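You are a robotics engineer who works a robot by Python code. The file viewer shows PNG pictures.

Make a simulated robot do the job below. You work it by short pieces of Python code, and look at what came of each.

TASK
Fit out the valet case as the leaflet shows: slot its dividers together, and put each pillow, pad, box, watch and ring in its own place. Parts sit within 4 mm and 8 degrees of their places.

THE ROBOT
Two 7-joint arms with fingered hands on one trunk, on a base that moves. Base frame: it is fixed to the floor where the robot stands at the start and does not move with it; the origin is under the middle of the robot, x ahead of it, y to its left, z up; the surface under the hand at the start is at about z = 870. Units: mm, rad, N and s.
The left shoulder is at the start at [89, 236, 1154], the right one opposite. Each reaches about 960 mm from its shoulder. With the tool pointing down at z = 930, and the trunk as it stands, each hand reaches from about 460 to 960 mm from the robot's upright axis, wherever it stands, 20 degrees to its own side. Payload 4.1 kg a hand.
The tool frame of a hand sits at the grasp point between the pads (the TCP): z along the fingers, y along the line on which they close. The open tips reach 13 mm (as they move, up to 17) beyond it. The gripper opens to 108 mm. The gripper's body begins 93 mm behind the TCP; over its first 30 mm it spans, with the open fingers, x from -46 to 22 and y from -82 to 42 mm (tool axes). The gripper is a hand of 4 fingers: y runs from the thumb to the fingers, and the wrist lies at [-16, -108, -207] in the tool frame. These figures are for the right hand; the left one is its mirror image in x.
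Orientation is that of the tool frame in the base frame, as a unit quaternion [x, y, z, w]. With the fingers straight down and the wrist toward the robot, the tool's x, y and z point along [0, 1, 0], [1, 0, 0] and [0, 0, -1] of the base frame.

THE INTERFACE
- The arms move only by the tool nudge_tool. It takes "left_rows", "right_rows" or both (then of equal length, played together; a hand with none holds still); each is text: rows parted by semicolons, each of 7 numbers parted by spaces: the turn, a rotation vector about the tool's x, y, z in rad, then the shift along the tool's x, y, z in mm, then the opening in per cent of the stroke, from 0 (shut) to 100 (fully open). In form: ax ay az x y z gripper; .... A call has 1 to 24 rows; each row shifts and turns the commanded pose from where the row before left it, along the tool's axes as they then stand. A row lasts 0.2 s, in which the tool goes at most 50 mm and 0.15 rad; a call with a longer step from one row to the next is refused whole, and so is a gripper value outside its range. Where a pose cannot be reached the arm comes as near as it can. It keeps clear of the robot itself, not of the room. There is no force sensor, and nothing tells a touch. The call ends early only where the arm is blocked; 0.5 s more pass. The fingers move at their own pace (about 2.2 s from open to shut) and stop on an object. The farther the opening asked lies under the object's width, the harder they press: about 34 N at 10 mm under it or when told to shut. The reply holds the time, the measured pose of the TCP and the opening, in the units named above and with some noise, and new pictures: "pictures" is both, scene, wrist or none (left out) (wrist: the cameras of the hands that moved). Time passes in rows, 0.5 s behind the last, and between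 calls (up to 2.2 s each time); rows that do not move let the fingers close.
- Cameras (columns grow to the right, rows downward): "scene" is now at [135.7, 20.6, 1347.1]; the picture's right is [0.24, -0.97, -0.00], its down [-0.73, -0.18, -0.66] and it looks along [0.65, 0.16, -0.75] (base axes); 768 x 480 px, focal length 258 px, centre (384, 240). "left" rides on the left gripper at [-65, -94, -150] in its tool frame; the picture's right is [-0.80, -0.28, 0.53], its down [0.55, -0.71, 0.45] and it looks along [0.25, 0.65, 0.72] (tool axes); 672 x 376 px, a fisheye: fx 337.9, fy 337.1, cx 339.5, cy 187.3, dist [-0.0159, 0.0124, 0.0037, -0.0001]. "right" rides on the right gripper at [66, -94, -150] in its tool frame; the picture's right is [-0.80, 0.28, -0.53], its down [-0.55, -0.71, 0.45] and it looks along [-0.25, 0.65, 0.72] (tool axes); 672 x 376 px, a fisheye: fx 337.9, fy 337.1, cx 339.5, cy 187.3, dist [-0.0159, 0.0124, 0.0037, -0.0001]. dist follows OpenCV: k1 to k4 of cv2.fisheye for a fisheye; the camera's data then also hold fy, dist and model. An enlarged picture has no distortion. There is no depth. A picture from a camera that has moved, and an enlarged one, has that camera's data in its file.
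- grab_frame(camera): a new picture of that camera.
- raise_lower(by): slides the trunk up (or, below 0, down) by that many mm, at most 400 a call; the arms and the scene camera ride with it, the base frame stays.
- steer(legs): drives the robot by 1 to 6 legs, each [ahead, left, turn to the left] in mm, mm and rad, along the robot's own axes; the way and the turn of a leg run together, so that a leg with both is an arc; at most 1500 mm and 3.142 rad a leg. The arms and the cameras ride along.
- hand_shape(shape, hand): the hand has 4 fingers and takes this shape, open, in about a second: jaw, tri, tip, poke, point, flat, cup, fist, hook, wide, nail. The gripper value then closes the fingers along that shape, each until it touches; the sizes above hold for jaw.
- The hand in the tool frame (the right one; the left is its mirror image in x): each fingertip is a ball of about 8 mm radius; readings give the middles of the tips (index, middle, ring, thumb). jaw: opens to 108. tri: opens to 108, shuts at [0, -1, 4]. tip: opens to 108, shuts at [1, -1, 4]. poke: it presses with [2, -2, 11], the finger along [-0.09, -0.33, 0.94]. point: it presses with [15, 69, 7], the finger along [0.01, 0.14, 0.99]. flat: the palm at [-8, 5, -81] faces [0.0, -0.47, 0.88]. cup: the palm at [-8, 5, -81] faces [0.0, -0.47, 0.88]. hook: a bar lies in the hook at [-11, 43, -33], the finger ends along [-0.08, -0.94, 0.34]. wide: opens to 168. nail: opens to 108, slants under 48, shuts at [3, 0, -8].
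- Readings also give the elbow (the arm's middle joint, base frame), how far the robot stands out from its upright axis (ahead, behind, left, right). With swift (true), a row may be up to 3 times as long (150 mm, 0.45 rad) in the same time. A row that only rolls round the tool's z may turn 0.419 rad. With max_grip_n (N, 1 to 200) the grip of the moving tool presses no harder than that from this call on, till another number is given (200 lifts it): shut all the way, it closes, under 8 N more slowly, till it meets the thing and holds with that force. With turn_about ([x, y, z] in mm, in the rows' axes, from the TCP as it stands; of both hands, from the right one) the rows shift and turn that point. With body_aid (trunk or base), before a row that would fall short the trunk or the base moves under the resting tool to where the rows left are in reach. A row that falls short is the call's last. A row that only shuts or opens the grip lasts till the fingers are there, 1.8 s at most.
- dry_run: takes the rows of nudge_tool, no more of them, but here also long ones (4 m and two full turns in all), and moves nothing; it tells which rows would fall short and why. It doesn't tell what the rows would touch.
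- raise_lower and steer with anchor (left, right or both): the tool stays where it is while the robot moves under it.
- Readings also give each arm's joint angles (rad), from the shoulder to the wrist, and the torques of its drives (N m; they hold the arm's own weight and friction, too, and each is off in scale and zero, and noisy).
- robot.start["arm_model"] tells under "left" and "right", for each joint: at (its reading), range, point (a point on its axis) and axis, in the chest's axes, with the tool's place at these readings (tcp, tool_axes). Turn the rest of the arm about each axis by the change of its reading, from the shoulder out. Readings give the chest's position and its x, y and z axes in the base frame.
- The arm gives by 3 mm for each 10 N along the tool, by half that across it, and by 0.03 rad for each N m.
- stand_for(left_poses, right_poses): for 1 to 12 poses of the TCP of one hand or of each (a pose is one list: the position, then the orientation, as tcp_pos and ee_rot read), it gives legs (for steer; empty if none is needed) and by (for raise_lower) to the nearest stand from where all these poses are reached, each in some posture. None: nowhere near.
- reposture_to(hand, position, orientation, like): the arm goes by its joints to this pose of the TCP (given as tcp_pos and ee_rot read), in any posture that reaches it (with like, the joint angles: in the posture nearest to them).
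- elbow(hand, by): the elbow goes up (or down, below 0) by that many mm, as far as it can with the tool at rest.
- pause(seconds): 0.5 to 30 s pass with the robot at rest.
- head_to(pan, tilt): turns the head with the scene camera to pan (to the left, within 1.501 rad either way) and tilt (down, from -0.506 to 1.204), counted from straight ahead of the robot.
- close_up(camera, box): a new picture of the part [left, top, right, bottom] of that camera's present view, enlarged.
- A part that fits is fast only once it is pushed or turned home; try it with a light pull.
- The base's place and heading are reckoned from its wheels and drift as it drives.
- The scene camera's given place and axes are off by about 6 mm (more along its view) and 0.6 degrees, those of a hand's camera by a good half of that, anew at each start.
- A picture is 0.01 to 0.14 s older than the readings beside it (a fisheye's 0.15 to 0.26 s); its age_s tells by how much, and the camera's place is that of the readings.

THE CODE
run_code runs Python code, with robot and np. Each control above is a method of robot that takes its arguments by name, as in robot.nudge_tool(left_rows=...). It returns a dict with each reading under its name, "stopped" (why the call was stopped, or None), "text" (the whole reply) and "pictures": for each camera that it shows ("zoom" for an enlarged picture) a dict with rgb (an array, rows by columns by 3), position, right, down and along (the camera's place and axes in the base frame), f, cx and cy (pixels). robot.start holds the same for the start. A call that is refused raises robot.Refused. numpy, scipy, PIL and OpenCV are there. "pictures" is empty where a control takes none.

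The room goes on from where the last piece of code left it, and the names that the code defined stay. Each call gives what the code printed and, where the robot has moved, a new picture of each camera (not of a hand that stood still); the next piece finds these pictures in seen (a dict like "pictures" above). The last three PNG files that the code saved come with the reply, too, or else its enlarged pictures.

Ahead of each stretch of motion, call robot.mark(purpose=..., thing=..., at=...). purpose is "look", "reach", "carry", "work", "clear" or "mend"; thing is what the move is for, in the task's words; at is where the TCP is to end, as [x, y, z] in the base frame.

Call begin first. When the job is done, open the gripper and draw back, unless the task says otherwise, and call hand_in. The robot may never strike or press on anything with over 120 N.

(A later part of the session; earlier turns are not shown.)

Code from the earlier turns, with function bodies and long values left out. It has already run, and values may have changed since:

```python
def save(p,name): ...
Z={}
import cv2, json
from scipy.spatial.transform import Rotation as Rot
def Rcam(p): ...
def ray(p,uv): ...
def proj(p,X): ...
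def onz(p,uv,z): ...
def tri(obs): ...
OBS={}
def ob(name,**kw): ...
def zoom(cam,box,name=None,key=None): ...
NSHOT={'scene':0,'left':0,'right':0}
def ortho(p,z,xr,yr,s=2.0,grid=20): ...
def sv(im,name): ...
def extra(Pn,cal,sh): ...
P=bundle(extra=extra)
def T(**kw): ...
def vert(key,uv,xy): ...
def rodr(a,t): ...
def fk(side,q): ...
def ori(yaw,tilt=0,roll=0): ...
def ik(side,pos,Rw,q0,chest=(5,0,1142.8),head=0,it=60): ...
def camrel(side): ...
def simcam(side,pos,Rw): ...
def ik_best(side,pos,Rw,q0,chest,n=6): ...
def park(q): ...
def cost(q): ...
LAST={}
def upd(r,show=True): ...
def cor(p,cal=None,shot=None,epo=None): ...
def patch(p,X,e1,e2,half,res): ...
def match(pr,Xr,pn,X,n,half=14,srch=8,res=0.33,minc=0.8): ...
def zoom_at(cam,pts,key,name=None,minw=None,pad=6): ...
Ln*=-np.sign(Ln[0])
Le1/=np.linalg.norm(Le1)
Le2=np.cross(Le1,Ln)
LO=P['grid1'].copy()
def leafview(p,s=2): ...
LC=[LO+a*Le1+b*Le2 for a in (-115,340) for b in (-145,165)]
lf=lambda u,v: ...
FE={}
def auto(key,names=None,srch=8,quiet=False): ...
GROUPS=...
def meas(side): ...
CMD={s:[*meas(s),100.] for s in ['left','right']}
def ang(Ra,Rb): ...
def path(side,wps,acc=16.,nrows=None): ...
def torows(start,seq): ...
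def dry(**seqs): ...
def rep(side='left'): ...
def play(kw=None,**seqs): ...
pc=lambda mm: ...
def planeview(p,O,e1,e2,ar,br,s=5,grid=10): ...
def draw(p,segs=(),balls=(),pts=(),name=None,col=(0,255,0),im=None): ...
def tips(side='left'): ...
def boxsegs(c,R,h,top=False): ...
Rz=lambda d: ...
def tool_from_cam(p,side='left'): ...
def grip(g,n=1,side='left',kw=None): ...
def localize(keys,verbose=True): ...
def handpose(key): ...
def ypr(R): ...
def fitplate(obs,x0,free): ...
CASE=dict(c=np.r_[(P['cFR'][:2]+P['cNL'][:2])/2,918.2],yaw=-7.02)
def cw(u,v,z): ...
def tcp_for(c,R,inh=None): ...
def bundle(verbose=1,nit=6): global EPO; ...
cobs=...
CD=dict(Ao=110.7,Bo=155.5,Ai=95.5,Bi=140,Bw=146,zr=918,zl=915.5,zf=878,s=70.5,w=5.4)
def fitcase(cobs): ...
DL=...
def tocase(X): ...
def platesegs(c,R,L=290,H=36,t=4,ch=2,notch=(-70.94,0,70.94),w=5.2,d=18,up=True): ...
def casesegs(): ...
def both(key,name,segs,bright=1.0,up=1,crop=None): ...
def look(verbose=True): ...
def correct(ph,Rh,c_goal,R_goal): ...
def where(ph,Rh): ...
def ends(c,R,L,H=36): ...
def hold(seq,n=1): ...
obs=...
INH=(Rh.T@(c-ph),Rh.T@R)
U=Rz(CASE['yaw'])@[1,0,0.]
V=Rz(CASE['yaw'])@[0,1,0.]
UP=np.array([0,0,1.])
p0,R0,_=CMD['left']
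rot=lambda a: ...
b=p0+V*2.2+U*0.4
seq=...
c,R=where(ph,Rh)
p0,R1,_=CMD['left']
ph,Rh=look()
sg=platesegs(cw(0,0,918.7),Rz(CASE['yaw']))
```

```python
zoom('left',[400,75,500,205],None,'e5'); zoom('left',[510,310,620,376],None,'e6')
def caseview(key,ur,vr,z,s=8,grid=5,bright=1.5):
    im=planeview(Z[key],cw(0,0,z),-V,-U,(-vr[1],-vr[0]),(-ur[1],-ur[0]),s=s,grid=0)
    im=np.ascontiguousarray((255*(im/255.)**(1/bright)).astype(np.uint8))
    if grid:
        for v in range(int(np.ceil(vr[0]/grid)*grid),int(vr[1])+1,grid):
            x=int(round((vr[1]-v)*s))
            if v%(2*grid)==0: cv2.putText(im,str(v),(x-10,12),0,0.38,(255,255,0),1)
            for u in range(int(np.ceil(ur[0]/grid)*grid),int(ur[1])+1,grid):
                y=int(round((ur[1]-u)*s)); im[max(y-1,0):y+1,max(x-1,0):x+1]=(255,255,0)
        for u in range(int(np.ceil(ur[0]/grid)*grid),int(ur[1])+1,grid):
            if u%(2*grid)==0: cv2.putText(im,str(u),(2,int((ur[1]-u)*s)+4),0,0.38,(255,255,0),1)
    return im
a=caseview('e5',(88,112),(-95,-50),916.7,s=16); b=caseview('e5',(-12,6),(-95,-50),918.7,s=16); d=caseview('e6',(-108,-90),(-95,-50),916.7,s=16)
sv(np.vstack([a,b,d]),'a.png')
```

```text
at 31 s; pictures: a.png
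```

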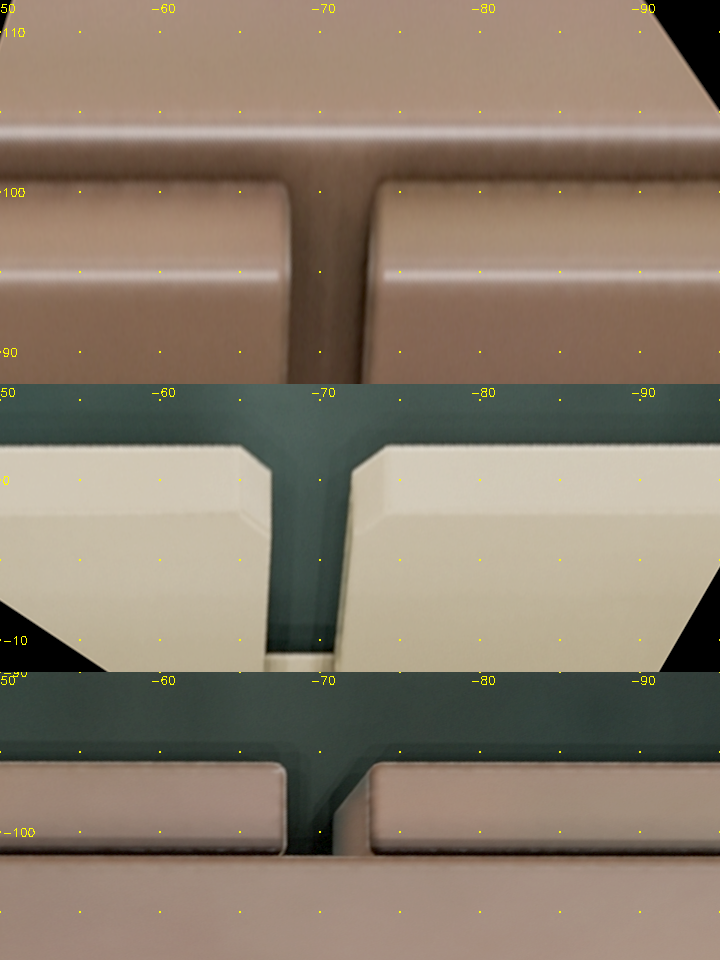

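```python
p0,R0,_=CMD['left']
play(left=hold([(p0-V*0.7-UP*0.3,R0,0),(p0-V*1.2-UP*0.8,R0,0),(p0-V*1.2-UP*1.8,R0,0)]))
ph,Rh=look()
zoom('left',[400,75,500,205],None,'e5'); zoom('left',[510,310,620,376],None,'e6')
a=caseview('e5',(88,112),(-95,-50),916.7,s=16); b=caseview('e5',(-12,6),(-95,-50),918.7,s=16); d=caseview('e6',(-108,-90),(-95,-50),916.7,s=16)
sv(np.vstack([a,b,d]),'a.png')
zoom('left',[540,100,630,200],None,'e1'); both('e1','b.png',sg,1.6)
```

```text
t 32.6 rows 4
left meas [580.5 353.9 916.8] -cmd [-1.9   0.16  2.27] rot err deg [ 0.01 -0.02  0.03] w 0.1 chest z 1360.1 elbow [136.9, 448.2, 1235.5]
left16 n 12 shot [ 0.84 -0.51  0.97] [-0.04 -0.05 -0.14] rms px 0.1314964936717568
hand true [581.21 353.02 917.69] -cmd [-1.19 -0.71  3.16] rot [0.14 0.19 0.03]
at 33 s; pictures: scene, a.png, b.png
```

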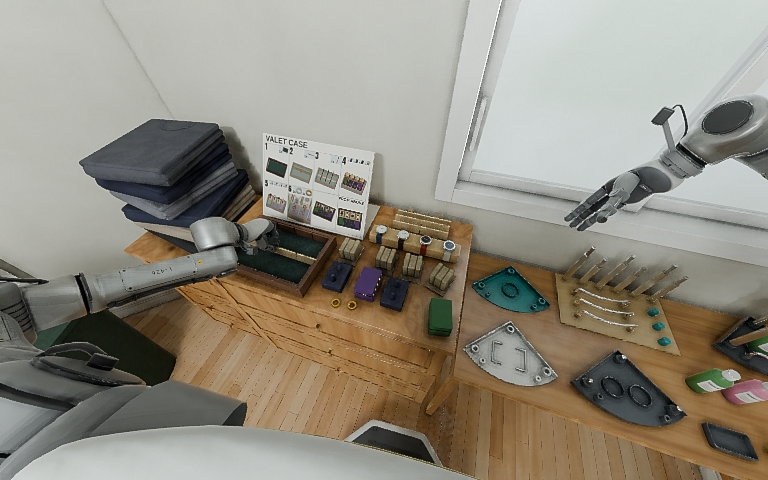

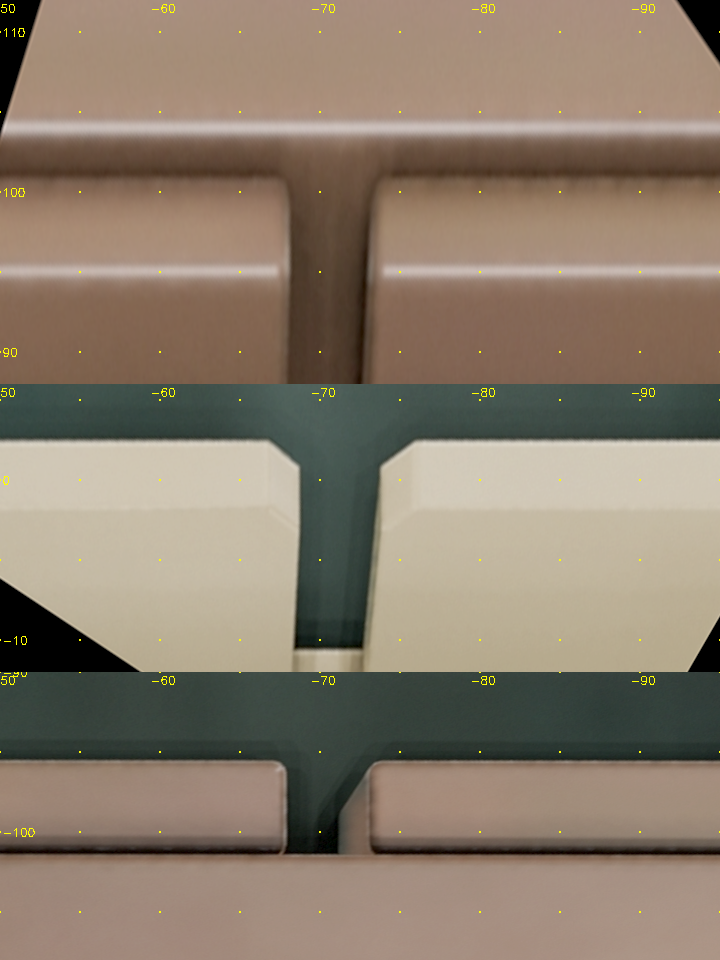

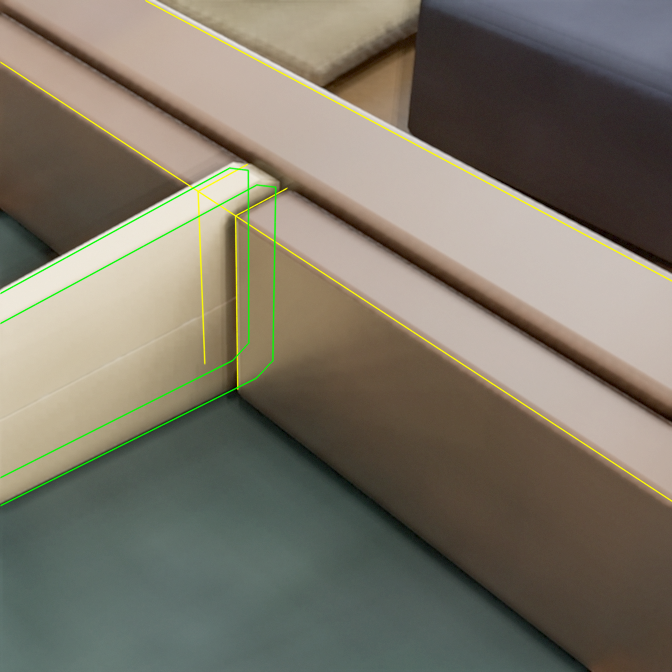

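```python
p0,R0,_=CMD['left']
play(left=hold([(p0+V*0.5+UP*1.0,R0,0)]))
ph,Rh=look()
def notchview(name='a.png'):
    zoom('left',[400,75,500,205],None,'e5'); zoom('left',[510,310,620,376],None,'e6')
    a=caseview('e5',(92,104),(-85,-57),916.7,s=16); b=caseview('e5',(-8,6),(-85,-57),918.7,s=16); d=caseview('e6',(-104,-92),(-85,-57),916.7,s=16)
    sv(np.vstack([a,b,d]),name)
notchview()
```

```text
t 33.5 rows 2
left meas [580.6 353.9 916.9] -cmd [-1.86 -0.33  1.37] rot err deg [ 0.01 -0.02  0.03] w 0.1 chest z 1360.0 elbow [139.9, 450.7, 1235.8]
left17 n 12 shot [ 0.82 -0.56  1.01] [-0.04 -0.06 -0.13] rms px 0.13270991770700688
hand true [581.35 353.05 917.78] -cmd [-1.1  -1.18  2.25] rot [0.11 0.23 0.03]
at 33 s; pictures: scene, a.png
```

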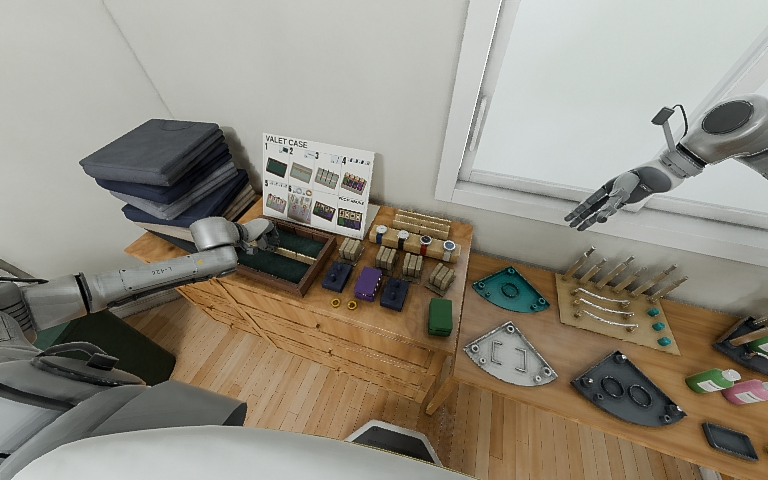

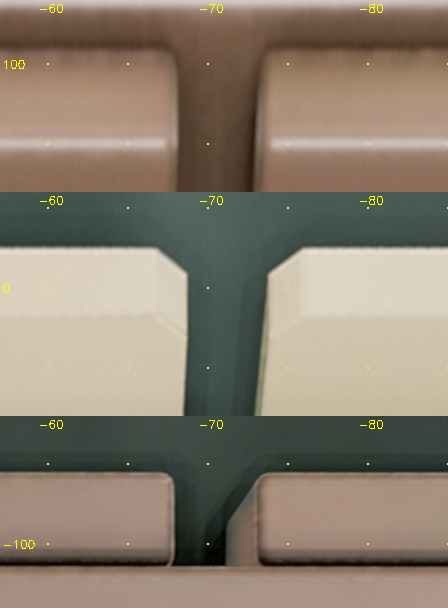

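```python
p0,R0,_=CMD['left']
play(left=hold([(p0+V*0.4+UP*1.0,R0,0)]))
ph,Rh=look(); notchview()
```

```text
t 34.4 rows 2
left meas [581.  353.6 918. ] -cmd [-1.51 -1.03  1.47] rot err deg [ 0.18  0.15 -0.04] w 0.1 chest z 1360.0 elbow [137.6, 450.4, 1238.4]
left18 n 13 shot [0.36 0.69 0.87] [ 0.03  0.   -0.09] rms px 0.145271291226621
hand true [581.28 353.85 918.06] -cmd [-1.23 -0.78  1.53] rot [0.13 0.3  0.08]
at 34 s; pictures: scene, a.png
```

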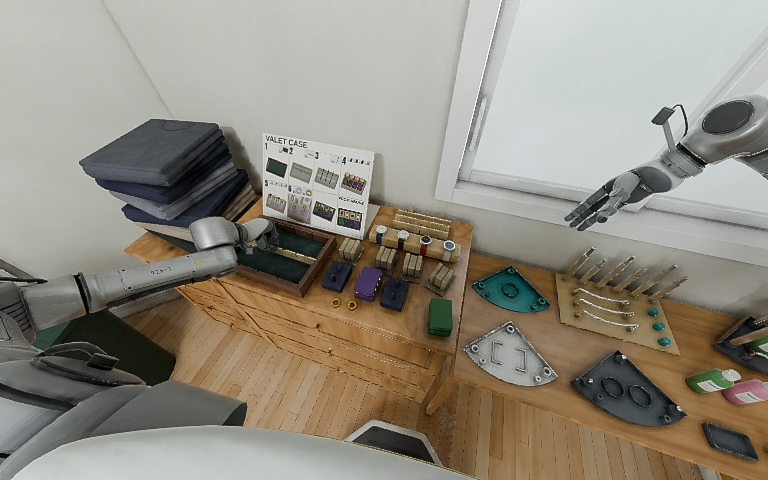

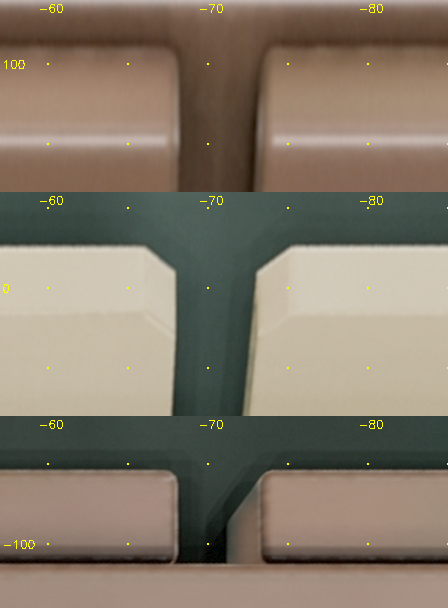

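```python
SD={}
for i in (1,2,3):
    a,b=P['s%dL'%i],P['s%dR'%i]; d=a-b; SD[i]=dict(c=(a+b)/2,yaw=-np.degrees(np.arctan2(d[0],d[1]))); print(i,SD[i],np.linalg.norm(d))
sg=sum([platesegs(SD[i]['c'],Rz(SD[i]['yaw']),L=200,up=False) for i in SD],[])
def ov(key,name,segs,bright=1.0,up=1,crop=None,balls=()):
    p=dict(Z[key]); im=p['rgb']
    if bright!=1: im=(255*(im/255.)**(1/bright)).astype(np.uint8)
    if crop: im=im[crop[1]:crop[3],crop[0]:crop[2]]; p['cx']=p['cx']-crop[0]; p['cy']=p['cy']-crop[1]
    if up!=1: im=cv2.resize(im,None,fx=up,fy=up,interpolation=cv2.INTER_CUBIC); p['fy']=p.get('fy',p['f'])*up; p['f']=p['f']*up; p['cx']*=up; p['cy']*=up
    p['rgb']=np.ascontiguousarray(im); return draw(p,segs,balls,name=name)
localize(['lw5']); localize(['rw5','rlift'])
ov('llift','a.png',sg,1.2,2.2,(150,240,570,570)); ov('rD','b.png',sg,1.2,2.4,(150,320,550,540)); ov('lpinch','c.png',sg,1.2);
```

```text
1 {'c': array([791.89, -98.14, 911.81]), 'yaw': np.float64(-5.072413906998946)} 199.82677022212616
2 {'c': array([ 824.96, -100.24,  911.8 ]), 'yaw': np.float64(-4.848003976340203)} 199.52530045133665
3 {'c': array([ 854.99, -103.12,  911.79]), 'yaw': np.float64(-5.138318183067938)} 199.45455349324112
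left10 n 2 shot [-0.12 -0.05  0.21] [0.01 0.03 0.01] rms px 0.08915481691682928
right10 n 6 shot [-0.17  0.13 -0.01] [0.02 0.03 0.01] rms px 0.14238623319996474
at 34 s; pictures: a.png, b.png, c.png
```

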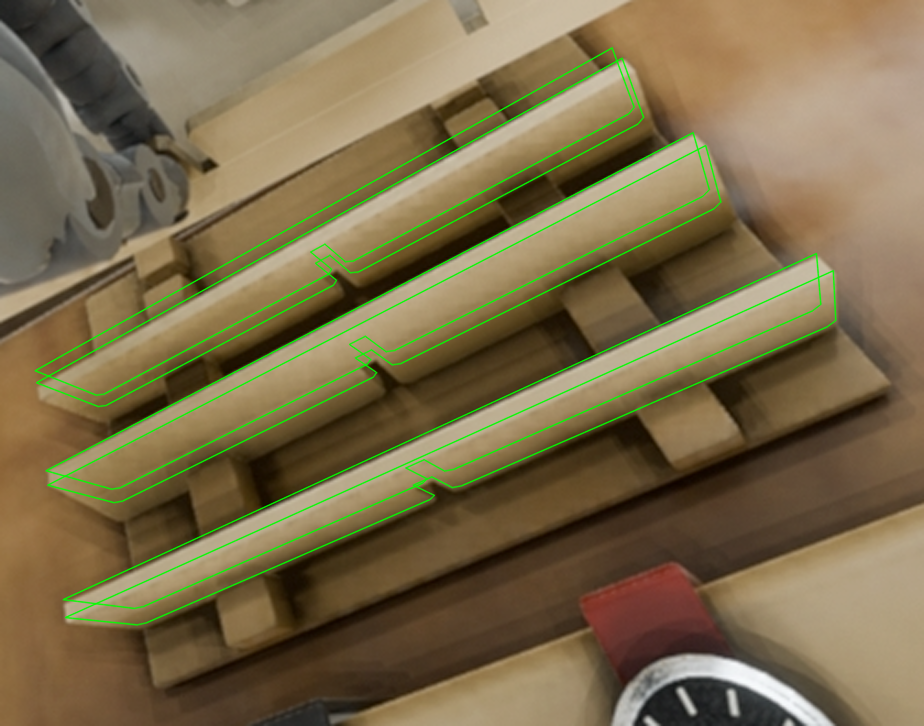

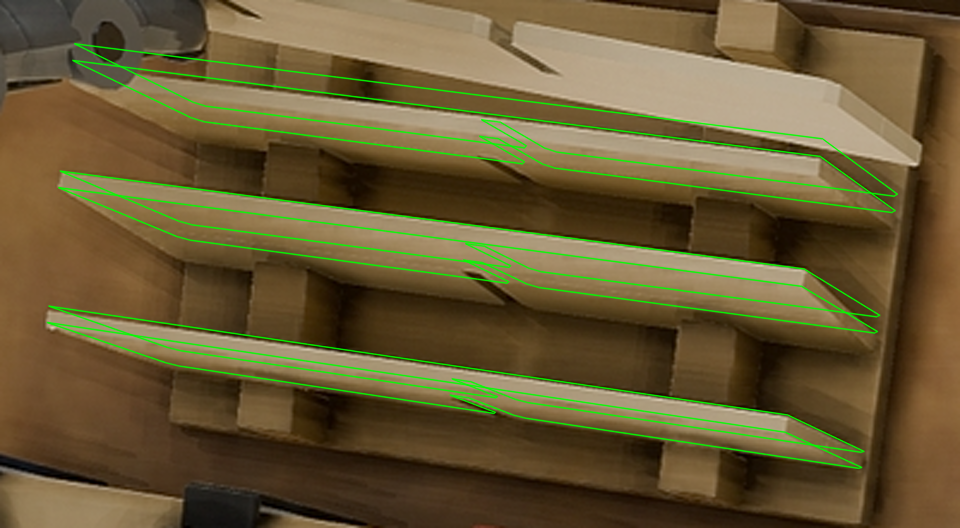

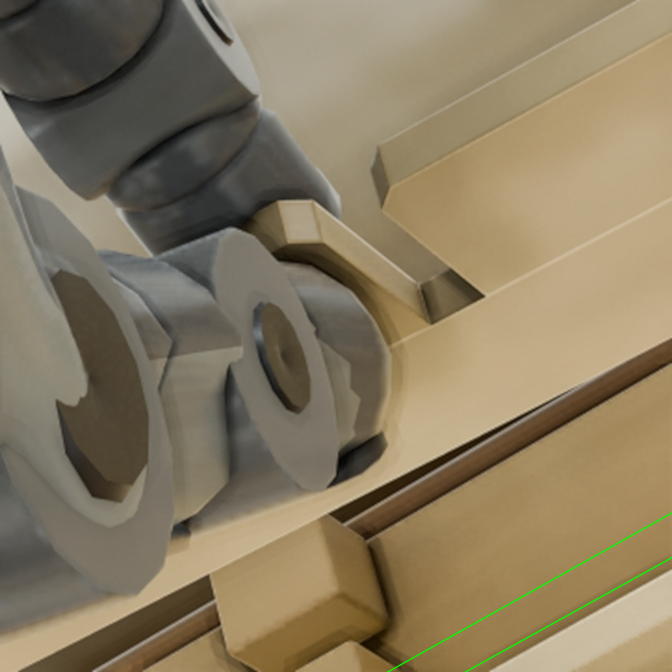

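```python
la=lambda u,v:('llift',(150+u/2.2,240+v/2.2)); rb=lambda u,v:('rD',(150+u/2.4,320+v/2.4))
LB,LF,RB,RF='(t/2,L/2,0)','(-t/2,L/2,0)','(t/2,-L/2,0)','(-t/2,-L/2,0)'
so={3:[(*la(38,393),LF),(*la(38,382),LB),(*la(625,60),RB),(*la(634,70),RF),(*rb(822,157),RB),(*rb(819,175),RF),(*rb(480,158),'(-t/2,2.5,-18)'),(*la(100,422),'(-t/2,L/2,-34)')],
2:[(*la(47,471),LB),(*la(48,485),LF),(*la(694,134),RB),(*la(707,146),RF),(*la(118,520),'(-t/2,L/2,-34)'),(*rb(61,172),LB),(*rb(59,188),LF),(*rb(805,269),RB),(*rb(803,286),RF),(*rb(868,347),'(-t/2,-L/2,-34)')],
1:[(*la(64,603),LB),(*la(66,620),LF),(*la(817,255),RB),(*la(834,271),RF),(*la(138,628),'(-t/2,L/2,-34)'),(*la(833,327),'(-t/2,-L/2,-34)'),(*rb(48,310),LB),(*rb(46,327),LF),(*rb(787,416),RB),(*rb(785,433),RF),(*rb(858,468),'(-t/2,-L/2,-34)')]}
for i in SD:
    c,R,d=fitplate(so[i],dict(c=SD[i]['c'],e=[-5,0,0],d=dict(t=4,L=200)),['L']); SD[i].update(c=c,R=R); print(i,c,ypr(R),d['L'])
robot.mark(purpose='clear',thing='long divider',at=(CMD['left'][0]+UP*40).tolist())
grip(pc(13),1)
RL=ori(-5.0,8); p0=CMD['left'][0]
hov=SD[3]['c']+SD[3]['R']@[0,15,0]+[-1.5,0,0]; hov[2]=911.8+17
robot.mark(purpose='reach',thing='short divider',at=(hov-UP*18.5).tolist())
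s=path('left',[dict(p=p0+UP*55,v=25,r=40),dict(p=(700,20,985),R=RL,r=80),dict(p=hov+UP*30,r=25),dict(p=hov,v=14)])
play(left=hold(s))
ph,Rh=look()
zoom('left',[230,150,600,376],None,'e1'); zoom('right',[100,10,240,100],None,'e2')
sg=sum([platesegs(SD[i]['c'],SD[i]['R'],L=200,up=False) for i in SD],[])
bl=[(ph+Rh@np.array(LAST['left_fingertips'][i]),8) for i in (0,3)]
ov('e1','a.png',sg,balls=bl); ov('e2','b.png',sg,1.2,balls=bl);
```

```text
res [ 0.4 -0.4  0.5  0.1 -0.3  0.2 -0.4  0.7  0.2  0.4  0.5 -1.4 -0.5 -0.1 -0.4 -0.3 -0.   0.  -0.1  0.1  0.5  0.4]
1 [790.95 -99.2  913.09] [-4.71  0.31  0.87] 197.2697366780443
res [ 0.4 -0.1  0.2 -0.1 -0.3 -0.2 -0.6 -0.4 -0.5 -0.7  0.1  0.5 -0.6  0.3 -0.2  0.3 -0.8  0.1  2.1  1.1]
2 [ 824.52 -100.96  912.47] [-4.6   7.77  0.41] 198.4727773562146
res [ 0.1  0.2 -0.3 -0.2 -0.5 -0.3 -0.  -0.2  0.2  0.6  0.1  0.3 -0.4 -0.6  0.6  0.3]
3 [ 851.49 -102.55  910.86] [-5.53  3.58 -0.26] 200.98015080158282
t 35.9 rows 1
left meas [581.  353.7 917.8] -cmd [-1.51 -0.93  1.27] rot err deg [ 0.18  0.15 -0.04] w 14.6 chest z 1360.0 elbow [137.6, 450.4, 1238.4]
t 40.9 rows 19
left meas [850.  -87.4 929.4] -cmd [-1.43  0.22  0.6 ] rot err deg [ 0.17 -0.12  0.14] w 14.5 chest z 1360.9 elbow [420.2, 112.0, 1164.0]
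left20 n 0 shot [0. 0. 0.] [0. 0. 0.] rms px None
hand true [849.2  -86.73 929.9 ] -cmd [-2.23  0.89  1.1 ] rot [0.12 0.16 0.3 ]
at 41 s; pictures: scene, left, a.png, b.png
```

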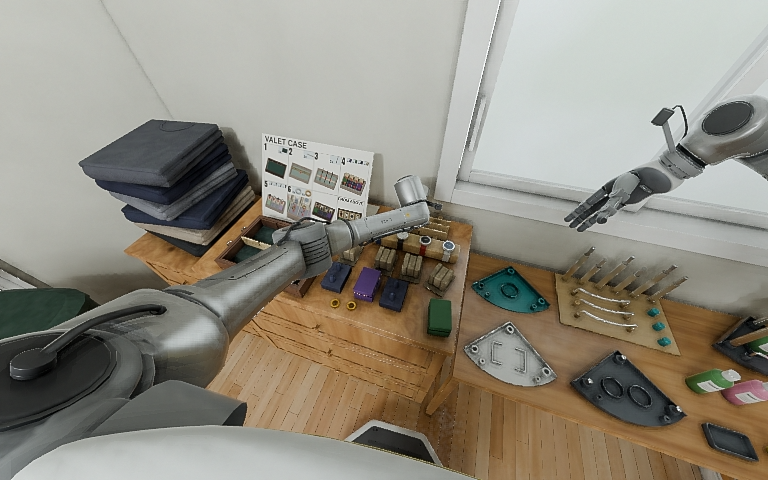

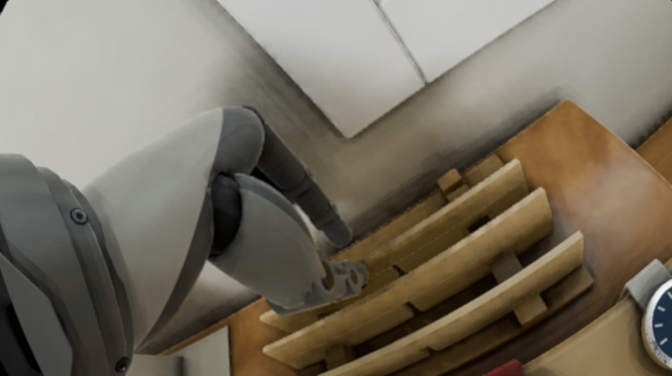

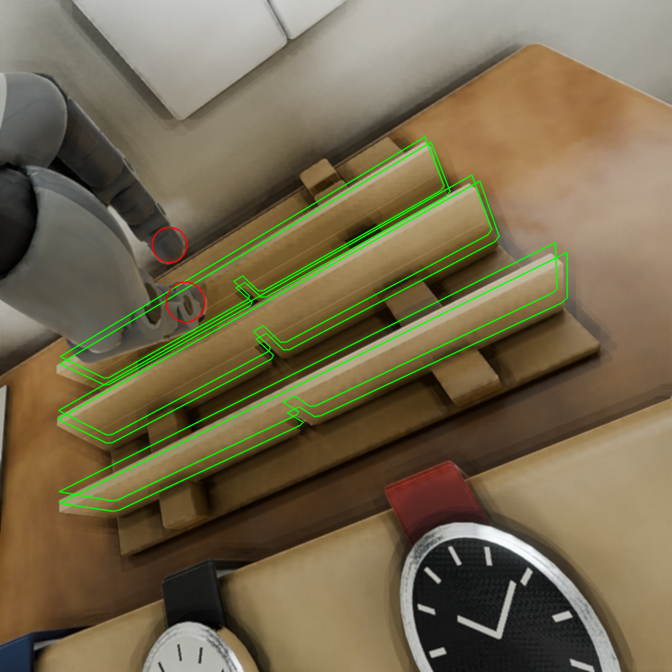

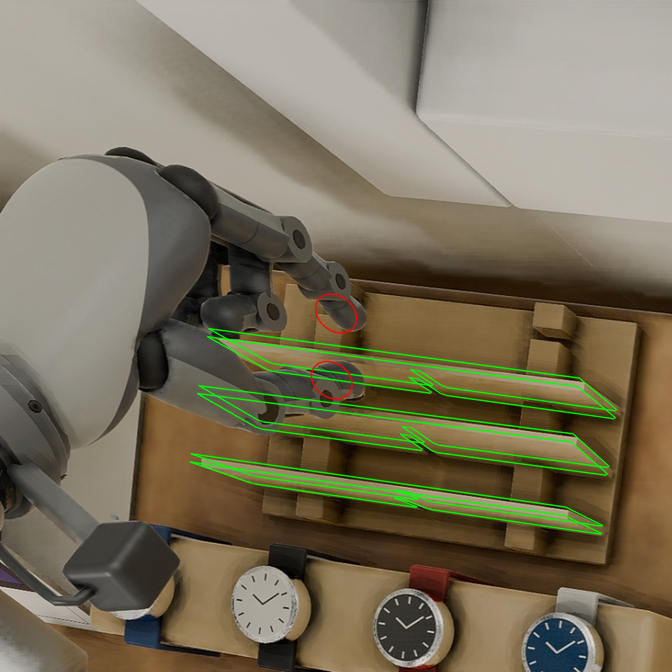

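```python
Rin=ori(-5.0,8).T@Rz(-8.45)   # the plate's pose in the pinch, as found with the long divider
def pick_short():
    p0=CMD['left'][0].copy()
    play(left=path('left',[dict(p=p0+[-0.3,0,-18.5],v=7)]))
    r=grip(0,1,kw=dict(max_grip_n=20)); print(r['left_fingertips'])
def carry_short(v,via):
    global INH
    INH=(np.array([-15.5,-0.6,-1.3]),Rin)
    pt,Rt=tcp_for(cw(0,v,918.6+7+36),Rz(CASE['yaw']-90)); p1,R1,_=CMD['left']
    robot.mark(purpose='carry',thing='short divider',at=(pt-UP*44).tolist())
    Rm=R1@Rot.from_rotvec(Rot.from_matrix(R1.T@Rt).as_rotvec()*0.5).as_matrix()
    s=path('left',[dict(p=p1+[0,0,14],v=8,r=0),dict(p=p1+[0,0,80],v=26,r=32),dict(p=via,R=Rm,r=90,v=42),dict(p=pt+[0,0,24],R=Rt,v=42,r=22),dict(p=pt,v=13)],acc=14)
    print(len(s)); return hold(s)
pick_short()
s=carry_short(-70.9,(670,20,995)); dry(left=s)
```

```text
t 41.8 rows 3
left meas [850.3 -87.9 910.3] -cmd [-0.83 -0.28  0.  ] rot err deg [ 0.18 -0.13  0.06] w 14.5 chest z 1360.9 elbow [413.6, 100.5, 1162.3]
t 43.3 rows 1
left meas [849.4 -86.9 912.5] -cmd [-1.73  0.72  2.2 ] rot err deg [ 0.17 -0.12  0.14] w 1.2 chest z 1360.9 elbow [415.3, 101.1, 1160.0]
[[-1.9, 5.0, 3.9], [8.9, -4.6, -57.0], [27.1, -7.9, -64.2], [-1.0, -9.0, 1.8]]
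20
every row is in reach
left fingertips at the last pose, as now bent (base frame): [[583.0, 264.0, 957.0], [595.0, 281.0, 1017.0], [614.0, 285.0, 1024.0], [585.0, 278.0, 958.0]]
at 43 s; pictures: scene, left
```

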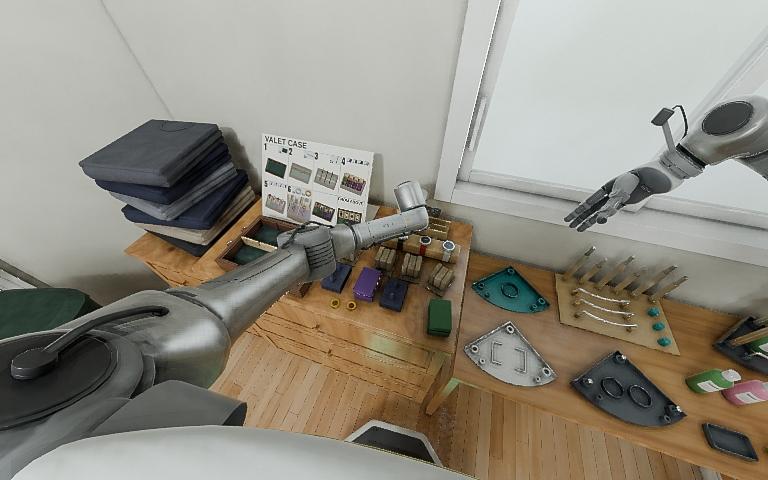

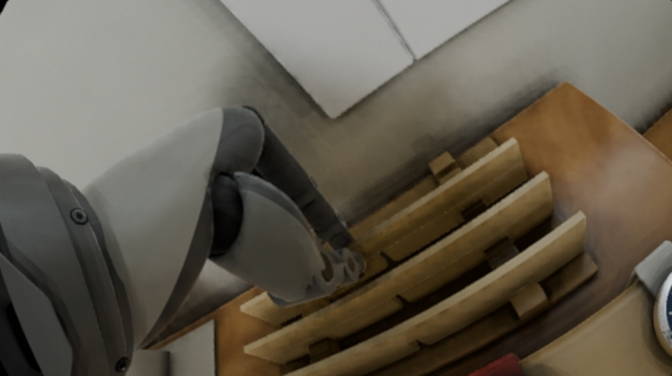

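```python
HANDPTS=np.array([[x,y,z] for x in(-25,51) for y,z in[(45,-85),(45,-35),(20,12),(-30,10),(-82,-110),(-150,-207)]]+[[-85,-110,-150],[-85,-75,-135]])
def leafclear(seq,pts):
    best=1e9
    for p,R,g in seq:
        X=p+pts@R.T; d=X-LO; a=d@Le1; b=d@Le2; n=d@Ln
        da=np.maximum(np.maximum(-112-a,a-312),0); db=np.maximum(b-165,0)
        dist=np.where((da==0)&(db==0),n,np.sqrt(da**2+db**2+np.maximum(n,0)**2+np.minimum(n+100,0)**2)); best=min(best,dist.min())
    return best
def heldpts(h): return np.array([INH[0]+INH[1]@np.array([a,b,c]) for a in(-h[0],h[0]) for b in np.linspace(-h[1],h[1],5) for c in(0,-h[2])])
print(leafclear(s,HANDPTS),leafclear(s,heldpts((2,100,36))))
assert min(leafclear(s,HANDPTS),leafclear(s,heldpts((2,100,36))))>15
r=play(left=s); print(r['left_fingertips'],r['left_joint angles'])
```

```text
55.83468453505857 16.68787898033111
t 48.8 rows 21
left meas [585.9 270.6 960.2] -cmd [-1.37  1.26 -0.2 ] rot err deg [ 0.08  0.09 -0.05] w 1.0 chest z 1359.8 elbow [287.3, 409.0, 1275.3]
[[-1.9, 5.0, 3.9], [8.6, -3.4, -63.3], [26.6, -3.9, -71.6], [-1.0, -9.0, 1.8]] [0.745, 1.175, -0.895, 1.325, 2.196, -1.285, -1.592]
at 49 s; pictures: scene, left
```

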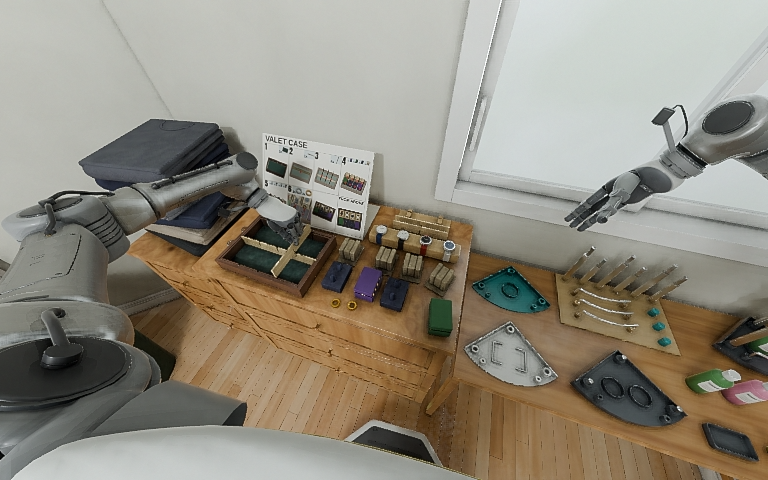

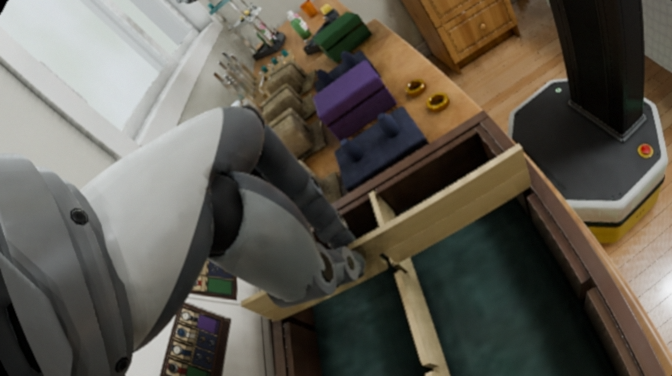

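```python
def snap(cam,box,key,name=None,bright=1.5):
    p=zoom(cam,box,None,key)
    if name: sv((255*(p['rgb']/255.)**(1/bright)).astype(np.uint8),name)
    return p
snap('left',[470,105,580,235],'f1','a.png'); snap('left',[225,270,335,376],'f2','b.png'); snap('left',[345,180,465,376],'f3','c.png')
n=str(NSHOT['left'])
zoom('left',[150,255,260,376],None,'lleaf'+n); zoom('left',[360,60,470,150],None,'lg'+n); zoom_at('scene',LC,'sleaf'+n); zoom('right',[0,20,110,140],None,'rleaf'+n)
for k in ['lleaf','lg','sleaf','rleaf']: auto(k+n)
```

```text
lleaf23 matched 1
lg23 matched 0
sleaf23 matched 31
rleaf23 matched 18
at 49 s; pictures: a.png, b.png, c.png
```

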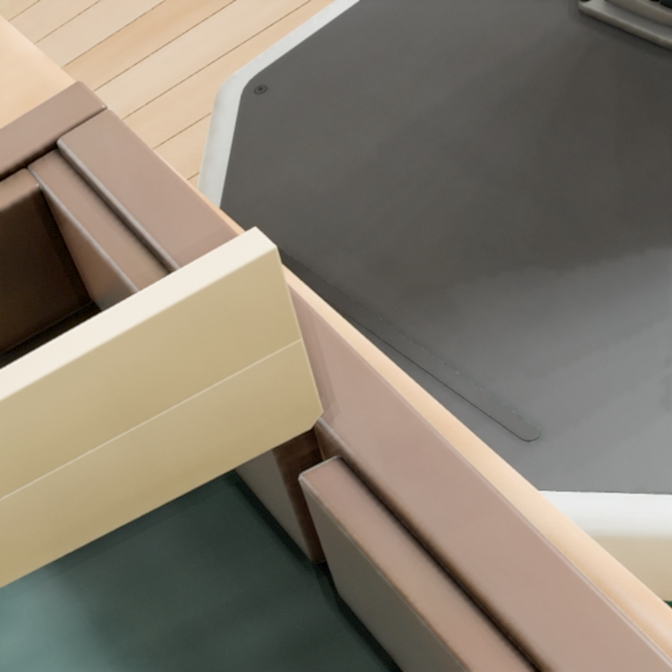

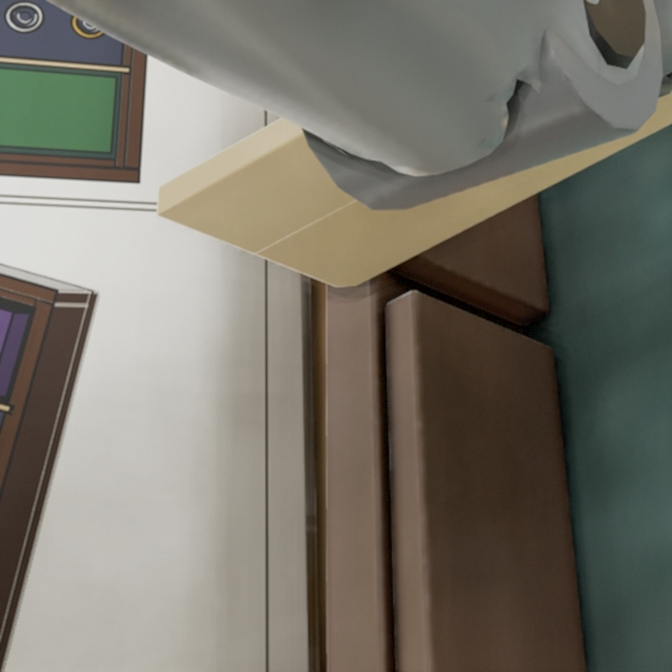

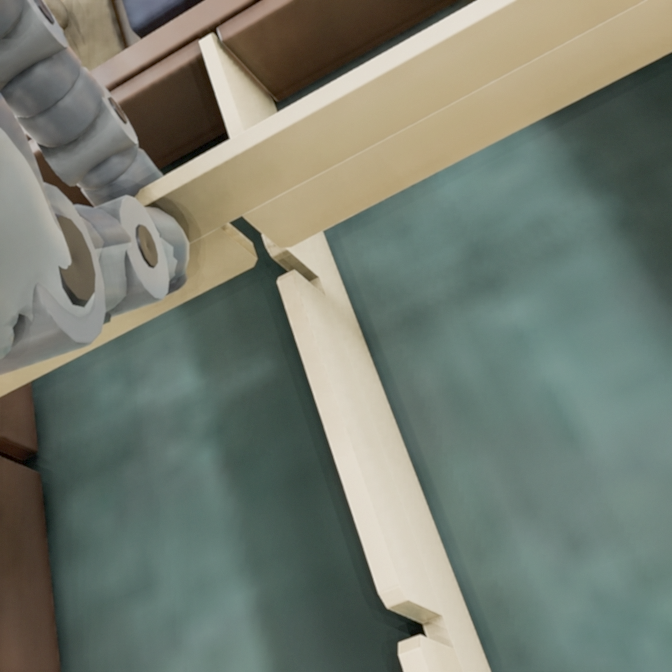

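```python
snap('scene',[235,212,343,290],'f4','a.png'); snap('right',[10,140,90,250],'f5','b.png'); snap('left',[540,200,672,376],'f6','c.png')
```

```text
at 49 s; pictures: a.png, b.png, c.png
```

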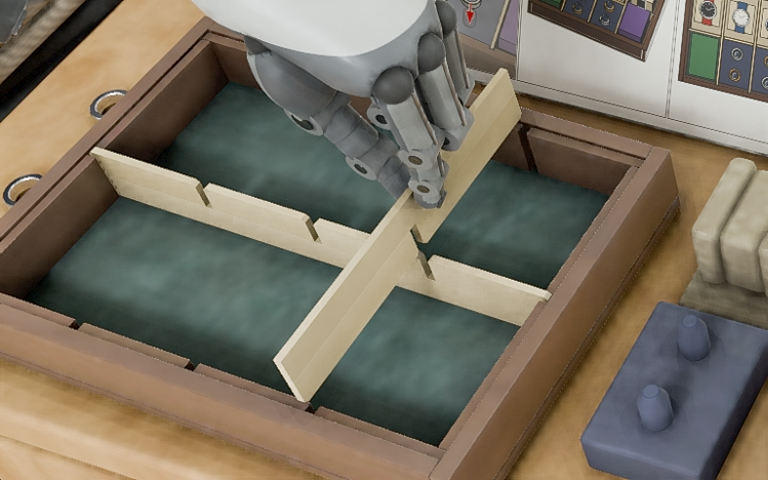

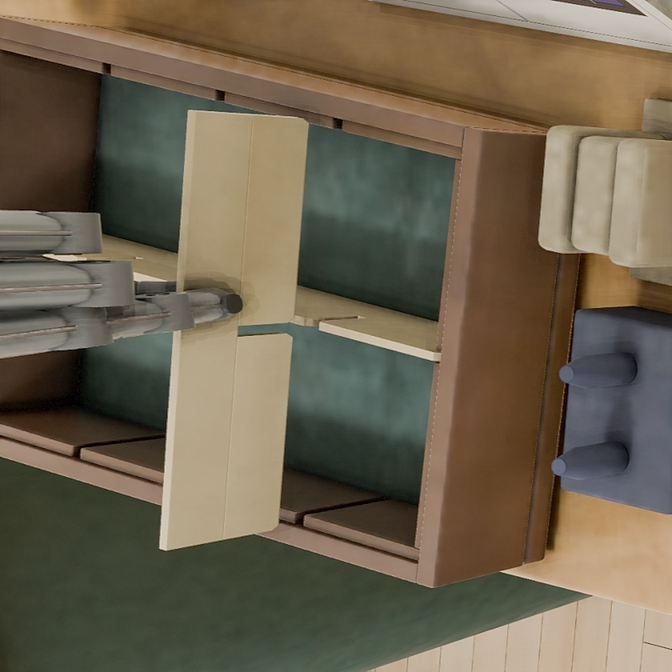

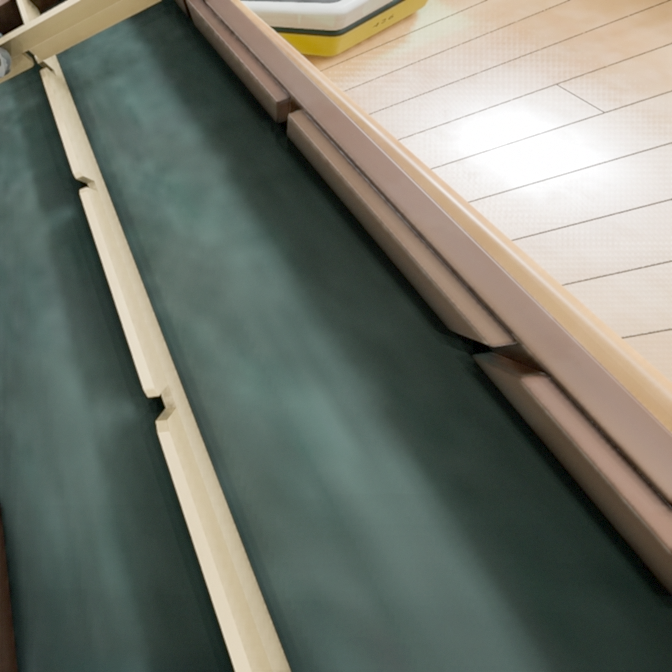

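```python
for i,(u,v) in enumerate([(745,535),(745,565),(560,515),(545,525),(610,520),(660,520),(680,545),(690,470),(620,470),(800,540),(775,445),(720,600),(520,600),(570,450)]):
    n='lg%d'%i; FE[n]=dict(ref='sleaf2',X=lf(u,v),n=Ln,half=9); OBS[n]={'sleaf2':proj(cor(Z['sleaf2']),lf(u,v))}
    # put it on the fitted leaflet plane
    Lq=np.array([P[k] for k in P if k.startswith('lf')]); c_=Lq.mean(0); n_=np.linalg.svd(Lq-c_)[2][2]; o,d=ray(cor(Z['sleaf2']),OBS[n]['sleaf2']); P[n]=o+d*((c_-o)@n_)/(d@n_)
new=[n for n in FE if n.startswith('lg')]
for k in ['s1','l1','r1','rleaf2b','lleaf6b','lF6','sleaf6','rleaf6','lleaf23','f2','sleaf23','rleaf23']: auto(k,new)
for k in ['f1','f2','f3','f4','f5','f6']: Z[k+'a']=Z[k]
for n in new:
    if 'f2' in OBS[n]: OBS[n]['f2a']=OBS[n].pop('f2')
cobs2=[('f1a',(80,81),'(-Ao,-Bo,zr)'),('f1a',(298,474),'(-Ai,-s+w/2,zl)'),('f2a',(418,290),'(Ai,-s+w/2,zl)'),('f6a',(287,115),'(-Ai,w/2,zl)'),('f6a',(473,355),'(-Ai,s+w/2,zl)'),('f1a',(28,167),'(-Ai,-Bi,zl)'),
('f5a',(462,128),'(Ao,-Bo,zr)'),('f5a',(434,587),'(-Ao,-Bo,zr)'),('f4a',(671,150),'(Ao,-Bo,zr)'),('f5a',(304,515),'(-Ai,-s-w/2,zl)'),('f5a',(297,513),'(-Ai,-s+w/2,zl)'),('f5a',(82,449),'(-Ai,s-w/2,zl)'),('f5a',(76,447),'(-Ai,s+w/2,zl)'),('f5a',(341,129),'(Ai,-s-w/2,zl)'),('f5a',(334,127),'(Ai,-s+w/2,zl)')]
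for k,uv,e in cobs+cobs2:
    if 'zf' in e: continue
    OBS.setdefault('C'+e,{})[k]=uv; P.setdefault('C'+e,cw(*eval(e,{},CD)))
for n in ['cFR','cNR','cNL']: OBS.pop(n,None)
GROUPS[3]=['C(Ao,-Bo,zr)','C(-Ao,-Bo,zr)','C(-Ao,Bo,zr)']
GROUPS.append([n for n in OBS if n.startswith('C') and 'zl' in n and len(OBS[n])>=2])
out=bundle(2)
fitcase(cobs+cobs2)
```

```text
s1 matched 13
l1 matched 7
r1 matched 13
rleaf2b matched 13
lleaf6b matched 13
lF6 matched 10
sleaf6 matched 12
rleaf6 matched 11
lleaf23 matched 6
f2 matched 1
sleaf23 matched 12
rleaf23 matched 11
scene [-1.57 -0.19 -5.73] [ 0.39  0.08 -0.27] sd [0.76 0.85 0.99] [0.06 0.04 0.04]
left [ 0.57 -0.17 -7.4 ] [-0.07  0.1   0.06] sd [0.5  0.54 0.7 ] [0.06 0.06 0.05]
right [-0.   -0.38  5.72] [ 0.08 -0.23 -0.49] sd [0.71 0.65 0.74] [0.05 0.04 0.04]
{'caseL': 0.16, 'caseR': 0.07, 'caseS': 0.57, 'div': 0.29, 'f1a': 0.94, 'f2a': 1.59, 'f4a': 1.67, 'f5a': 1.18, 'f6a': 0.68, 'l1': 0.24, 'l2': 0.13, 'l3': 0.86, 'lF6': 0.22, 'lN6': 1.0, 'lk12_0': 0.05, 'lk12_1': 0.12, 'lk13_0': 0.07, 'lk13_1': 0.11, 'lk13_2': 0.02, 'lk14_0': 0.06, 'lk14_1': 0.11, 'lk15_0': 0.1, 'lk15_1': 0.07, 'lk16_0': 0.05, 'lk16_1': 0.15, 'lk17_0': 0.05, 'lk17_1': 0.16, 'lk18_0': 0.07, 'lk18_1': 0.07, 'lleaf2': 0.06, 'lleaf23': 0.27, 'lleaf6a': 0.06, 'lleaf6b': 0.17, 'lrack': 0.13, 'ltip': 0.51, 'lw2': 0.1, 'lw3': 0.08, 'lw4': 0.12, 'lw5': 0.09, 'lwin': 0.79, 'p1': 0.6, 'r1': 0.14, 'r2': 0.42, 'rC6': 0.73, 'rdiv': 0.54, 'rg3': 0.52, 'rleaf2': 0.13, 'rleaf23': 0.13, 'rleaf2b': 0.09, 'rleaf3': 0.15, 'rleaf6': 0.15, 'rleaf7': 0.11, 'rlift': 0.05, 'rside': 1.11, 'rside2': 0.07, 'rw2': 0.15, 'rw3': 0.28, 'rw4': 0.13, 'rw5': 0.22, 'rw6': 0.1, 'rwatch': 0.13, 'rwin': 1.19, 's1': 0.11, 'sC6': 0.85, 'sD': 0.06, 'sg2': 0.51, 'sleaf2': 0.08, 'sleaf23': 0.07, 'sleaf3':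 0.05, 'sleaf6': 0.08, 'sw2': 0.06, 'sw3': 0.09, 'swin': 1.66}
left0 [ 0.15 -0.39  0.18] [-0.07 -0.01  0.01]
left10 [-0.13  0.05  0.16] [0.03 0.04 0.02]
left11 [-0.91  1.67 -1.13] [0.07 0.02 0.09]
left12 [-0.98 -0.02 -0.49] [-0.01  0.09 -0.01]
left13 [-0.27 -0.43 -1.05] [-0.05 -0.02  0.1 ]
left14 [ 0.69  0.48 -0.04] [ 0.06 -0.13  0.04]
left15 [ 0.14 -0.21  0.57] [ 0.01 -0.07 -0.11]
left16 [ 0.59 -0.42  0.66] [-0.04 -0.03 -0.09]
left17 [ 0.57 -0.47  0.7 ] [-0.04 -0.04 -0.09]
left18 [0.17 0.73 0.61] [ 0.04  0.04 -0.04]
left2 [ 0.33 -0.44 -0.13] [-0.05 -0.01 -0.08]
left23 [-0.1  -0.09 -0.27] [0.05 0.06 0.06]
left3 [-0.58 -0.28 -0.39] [0.  0.1 0.1]
left5 [ 0.37 -0.22  0.26] [-0.02 -0.03  0.02]
wblack [729.49 -47.3  924.12] sd [0.52 0.56 0.54]
g1 [458.14  99.05 876.76] sd [0.59 0.58 0.61]
res [ 1.1 -3.3 -0.  -2.8 -0.6 -9.1  4.1  0.1  0.2 -1.3  0.5 -1.9  0.   1.8  1.3 -2.3  0.3  3.6 -0.1  2.3  1.5 -1.   0.   1.8  0.4  4.1 -0.4  5.2 -4.  -0.9 -0.7 -0.3 -4.4 -0.5  0.4 -1.4 -1.8 -0.4  0.5
 -0.6  0.5  0.7  0.   0.6  1.3  1.2 -1.9  0.7  1.4  1.9 -0.8  1.7  0.6  1.7  0.9  1.4  0.3  0.4 -0.1 -0.9  0.6 -0.8 -2.2 -0.2 -0.8  1.3 -1.   1.7 -0.5 -0.9  0.7 -0.5  1.2  0.4  1.4  1.2  1.   1.3
 -0.2  2.2  0.5  0.4 -0.9 -1.1 -2.3 -0.7  0.1  0.8  0.7  0.2 -4.7  0.7  0.5 -2.1 42.7 16.8 14.  16.1 19.3  3.1 -1.5  0.1 -1.7  0.4  0.9  0.2 -0.5 -0.3  0.7  0.1 -1.2 -0.3  0.9  1.2 -0.8  1.1]
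{'c': array([579.66, 340.86, 918.89]), 'yaw': np.float64(-6.917214498672326)} {'Ao': 110.63, 'Bo': 154.92, 'Ai': 95.41, 'Bi': 140.17, 'Bw': 145.56, 'zr': 918.89, 'zl': 916.96, 'zf': 884.03, 's': 70.58, 'w': 5.18}
at 49 s; pictures: none, as the robot has not moved
```

```python
obs=[('f1',(277,246),'(-t/2,-L/2,0)'),('f1',(256,227),'(t/2,-L/2,0)'),('f1',(302,338),'(-t/2,-L/2,-d)'),('f1',(324,411),'(-t/2,-L/2,-H+c)'),('f1',(312,428),'(-t/2,-L/2+c,-H)'),
('f2',(158,215),'(-t/2,L/2,0)'),('f2',(160,187),'(t/2,L/2,0)'),('f2',(256,253),'(-t/2,L/2,-d)'),('f2',(335,287),'(-t/2,L/2,-H+c)'),('f2',(357,285),'(-t/2,L/2-c,-H)'),
('f3',(228,223),'(-t/2,w/2,-d)'),('f3',(243,215),'(-t/2,-w/2,-d)'),('f3',(256,258),'(-t/2,w/2,-H+c)'),
('f5',(193,111),'(t/2,L/2,0)'),('f5',(166,550),'(t/2,-L/2,0)'),('f5',(305,119),'(t/2,L/2,-H+c)'),('f5',(275,531),'(t/2,-L/2,-H+c)'),('f5',(238,327),'(t/2,w/2,-d)'),('f5',(237,336),'(t/2,-w/2,-d)'),
('f4',(274,360),'(-t/2,-L/2,0)'),('f4',(281,363),'(t/2,-L/2,0)'),('f4',(507,70),'(t/2,L/2,0)'),('f4',(307,402),'(t/2,-L/2+c,-H)')]
c,R,DS=fitplate(obs,dict(c=cw(0,-71,961),e=[-97,0,0],d=dict(t=4,L=200,H=36,c=2,w=5,d=18)),['L','H','w'])
print(tocase(c),ypr(R),{k:round(float(v),2) for k,v in DS.items()}); ends(c,R,DS['L'])
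ph,Rh=handpose('f1'); INH=(Rh.T@(c-ph),Rh.T@R); print(ph-CMD['left'][0],INH[0])
U=Rz(CASE['yaw'])@[1,0,0.]; V=Rz(CASE['yaw'])@[0,1,0.]
longsg=lambda:platesegs(cw(0,0,CD['zr']+0.1),Rz(CASE['yaw']),notch=(-CD['s'],0,CD['s']),w=5)
sg=platesegs(c,R,L=DS['L'],up=False,w=5)+longsg()
both('f1','a.png',sg,1.5); both('f2','b.png',sg,1.5); both('f3','c.png',sg,1.2)
```

```text
res [ 0.6 -0.3  0.4 -1.2  1.2  0.5 -0.6  0.3 -1.6 -0.3 -1.  -0.3 -1.2 -1.1  0.5  1.4  2.  -0.4  0.2 -0.  -5.5  3.4 -0.9  1.   3.2 -0.6  1.4  1.2  1.3  0.6 -2.3 -0.1 -1.5 -0.7  1.3 -0.3  1.7  0.5 -0.9
 -0.1 -0.6 -0.7 -0.7 -0.3  1.9 -0.5]
[ -1.1  -69.1  962.21] [-96.43  -0.54   0.61] {'t': 4.0, 'L': 199.74, 'H': 36.05, 'c': 2.0, 'w': 4.65, 'd': 18.0}
+end bottom [ 99.14 -68.59 927.27] top [ 98.76 -68.25 963.26]
-end bottom [-100.58  -70.29  925.15] top [-100.97  -69.95  961.15]
[-0.79  0.53  1.32] [-16.37  -1.49  -0.66]
at 49 s; pictures: a.png, b.png, c.png
```

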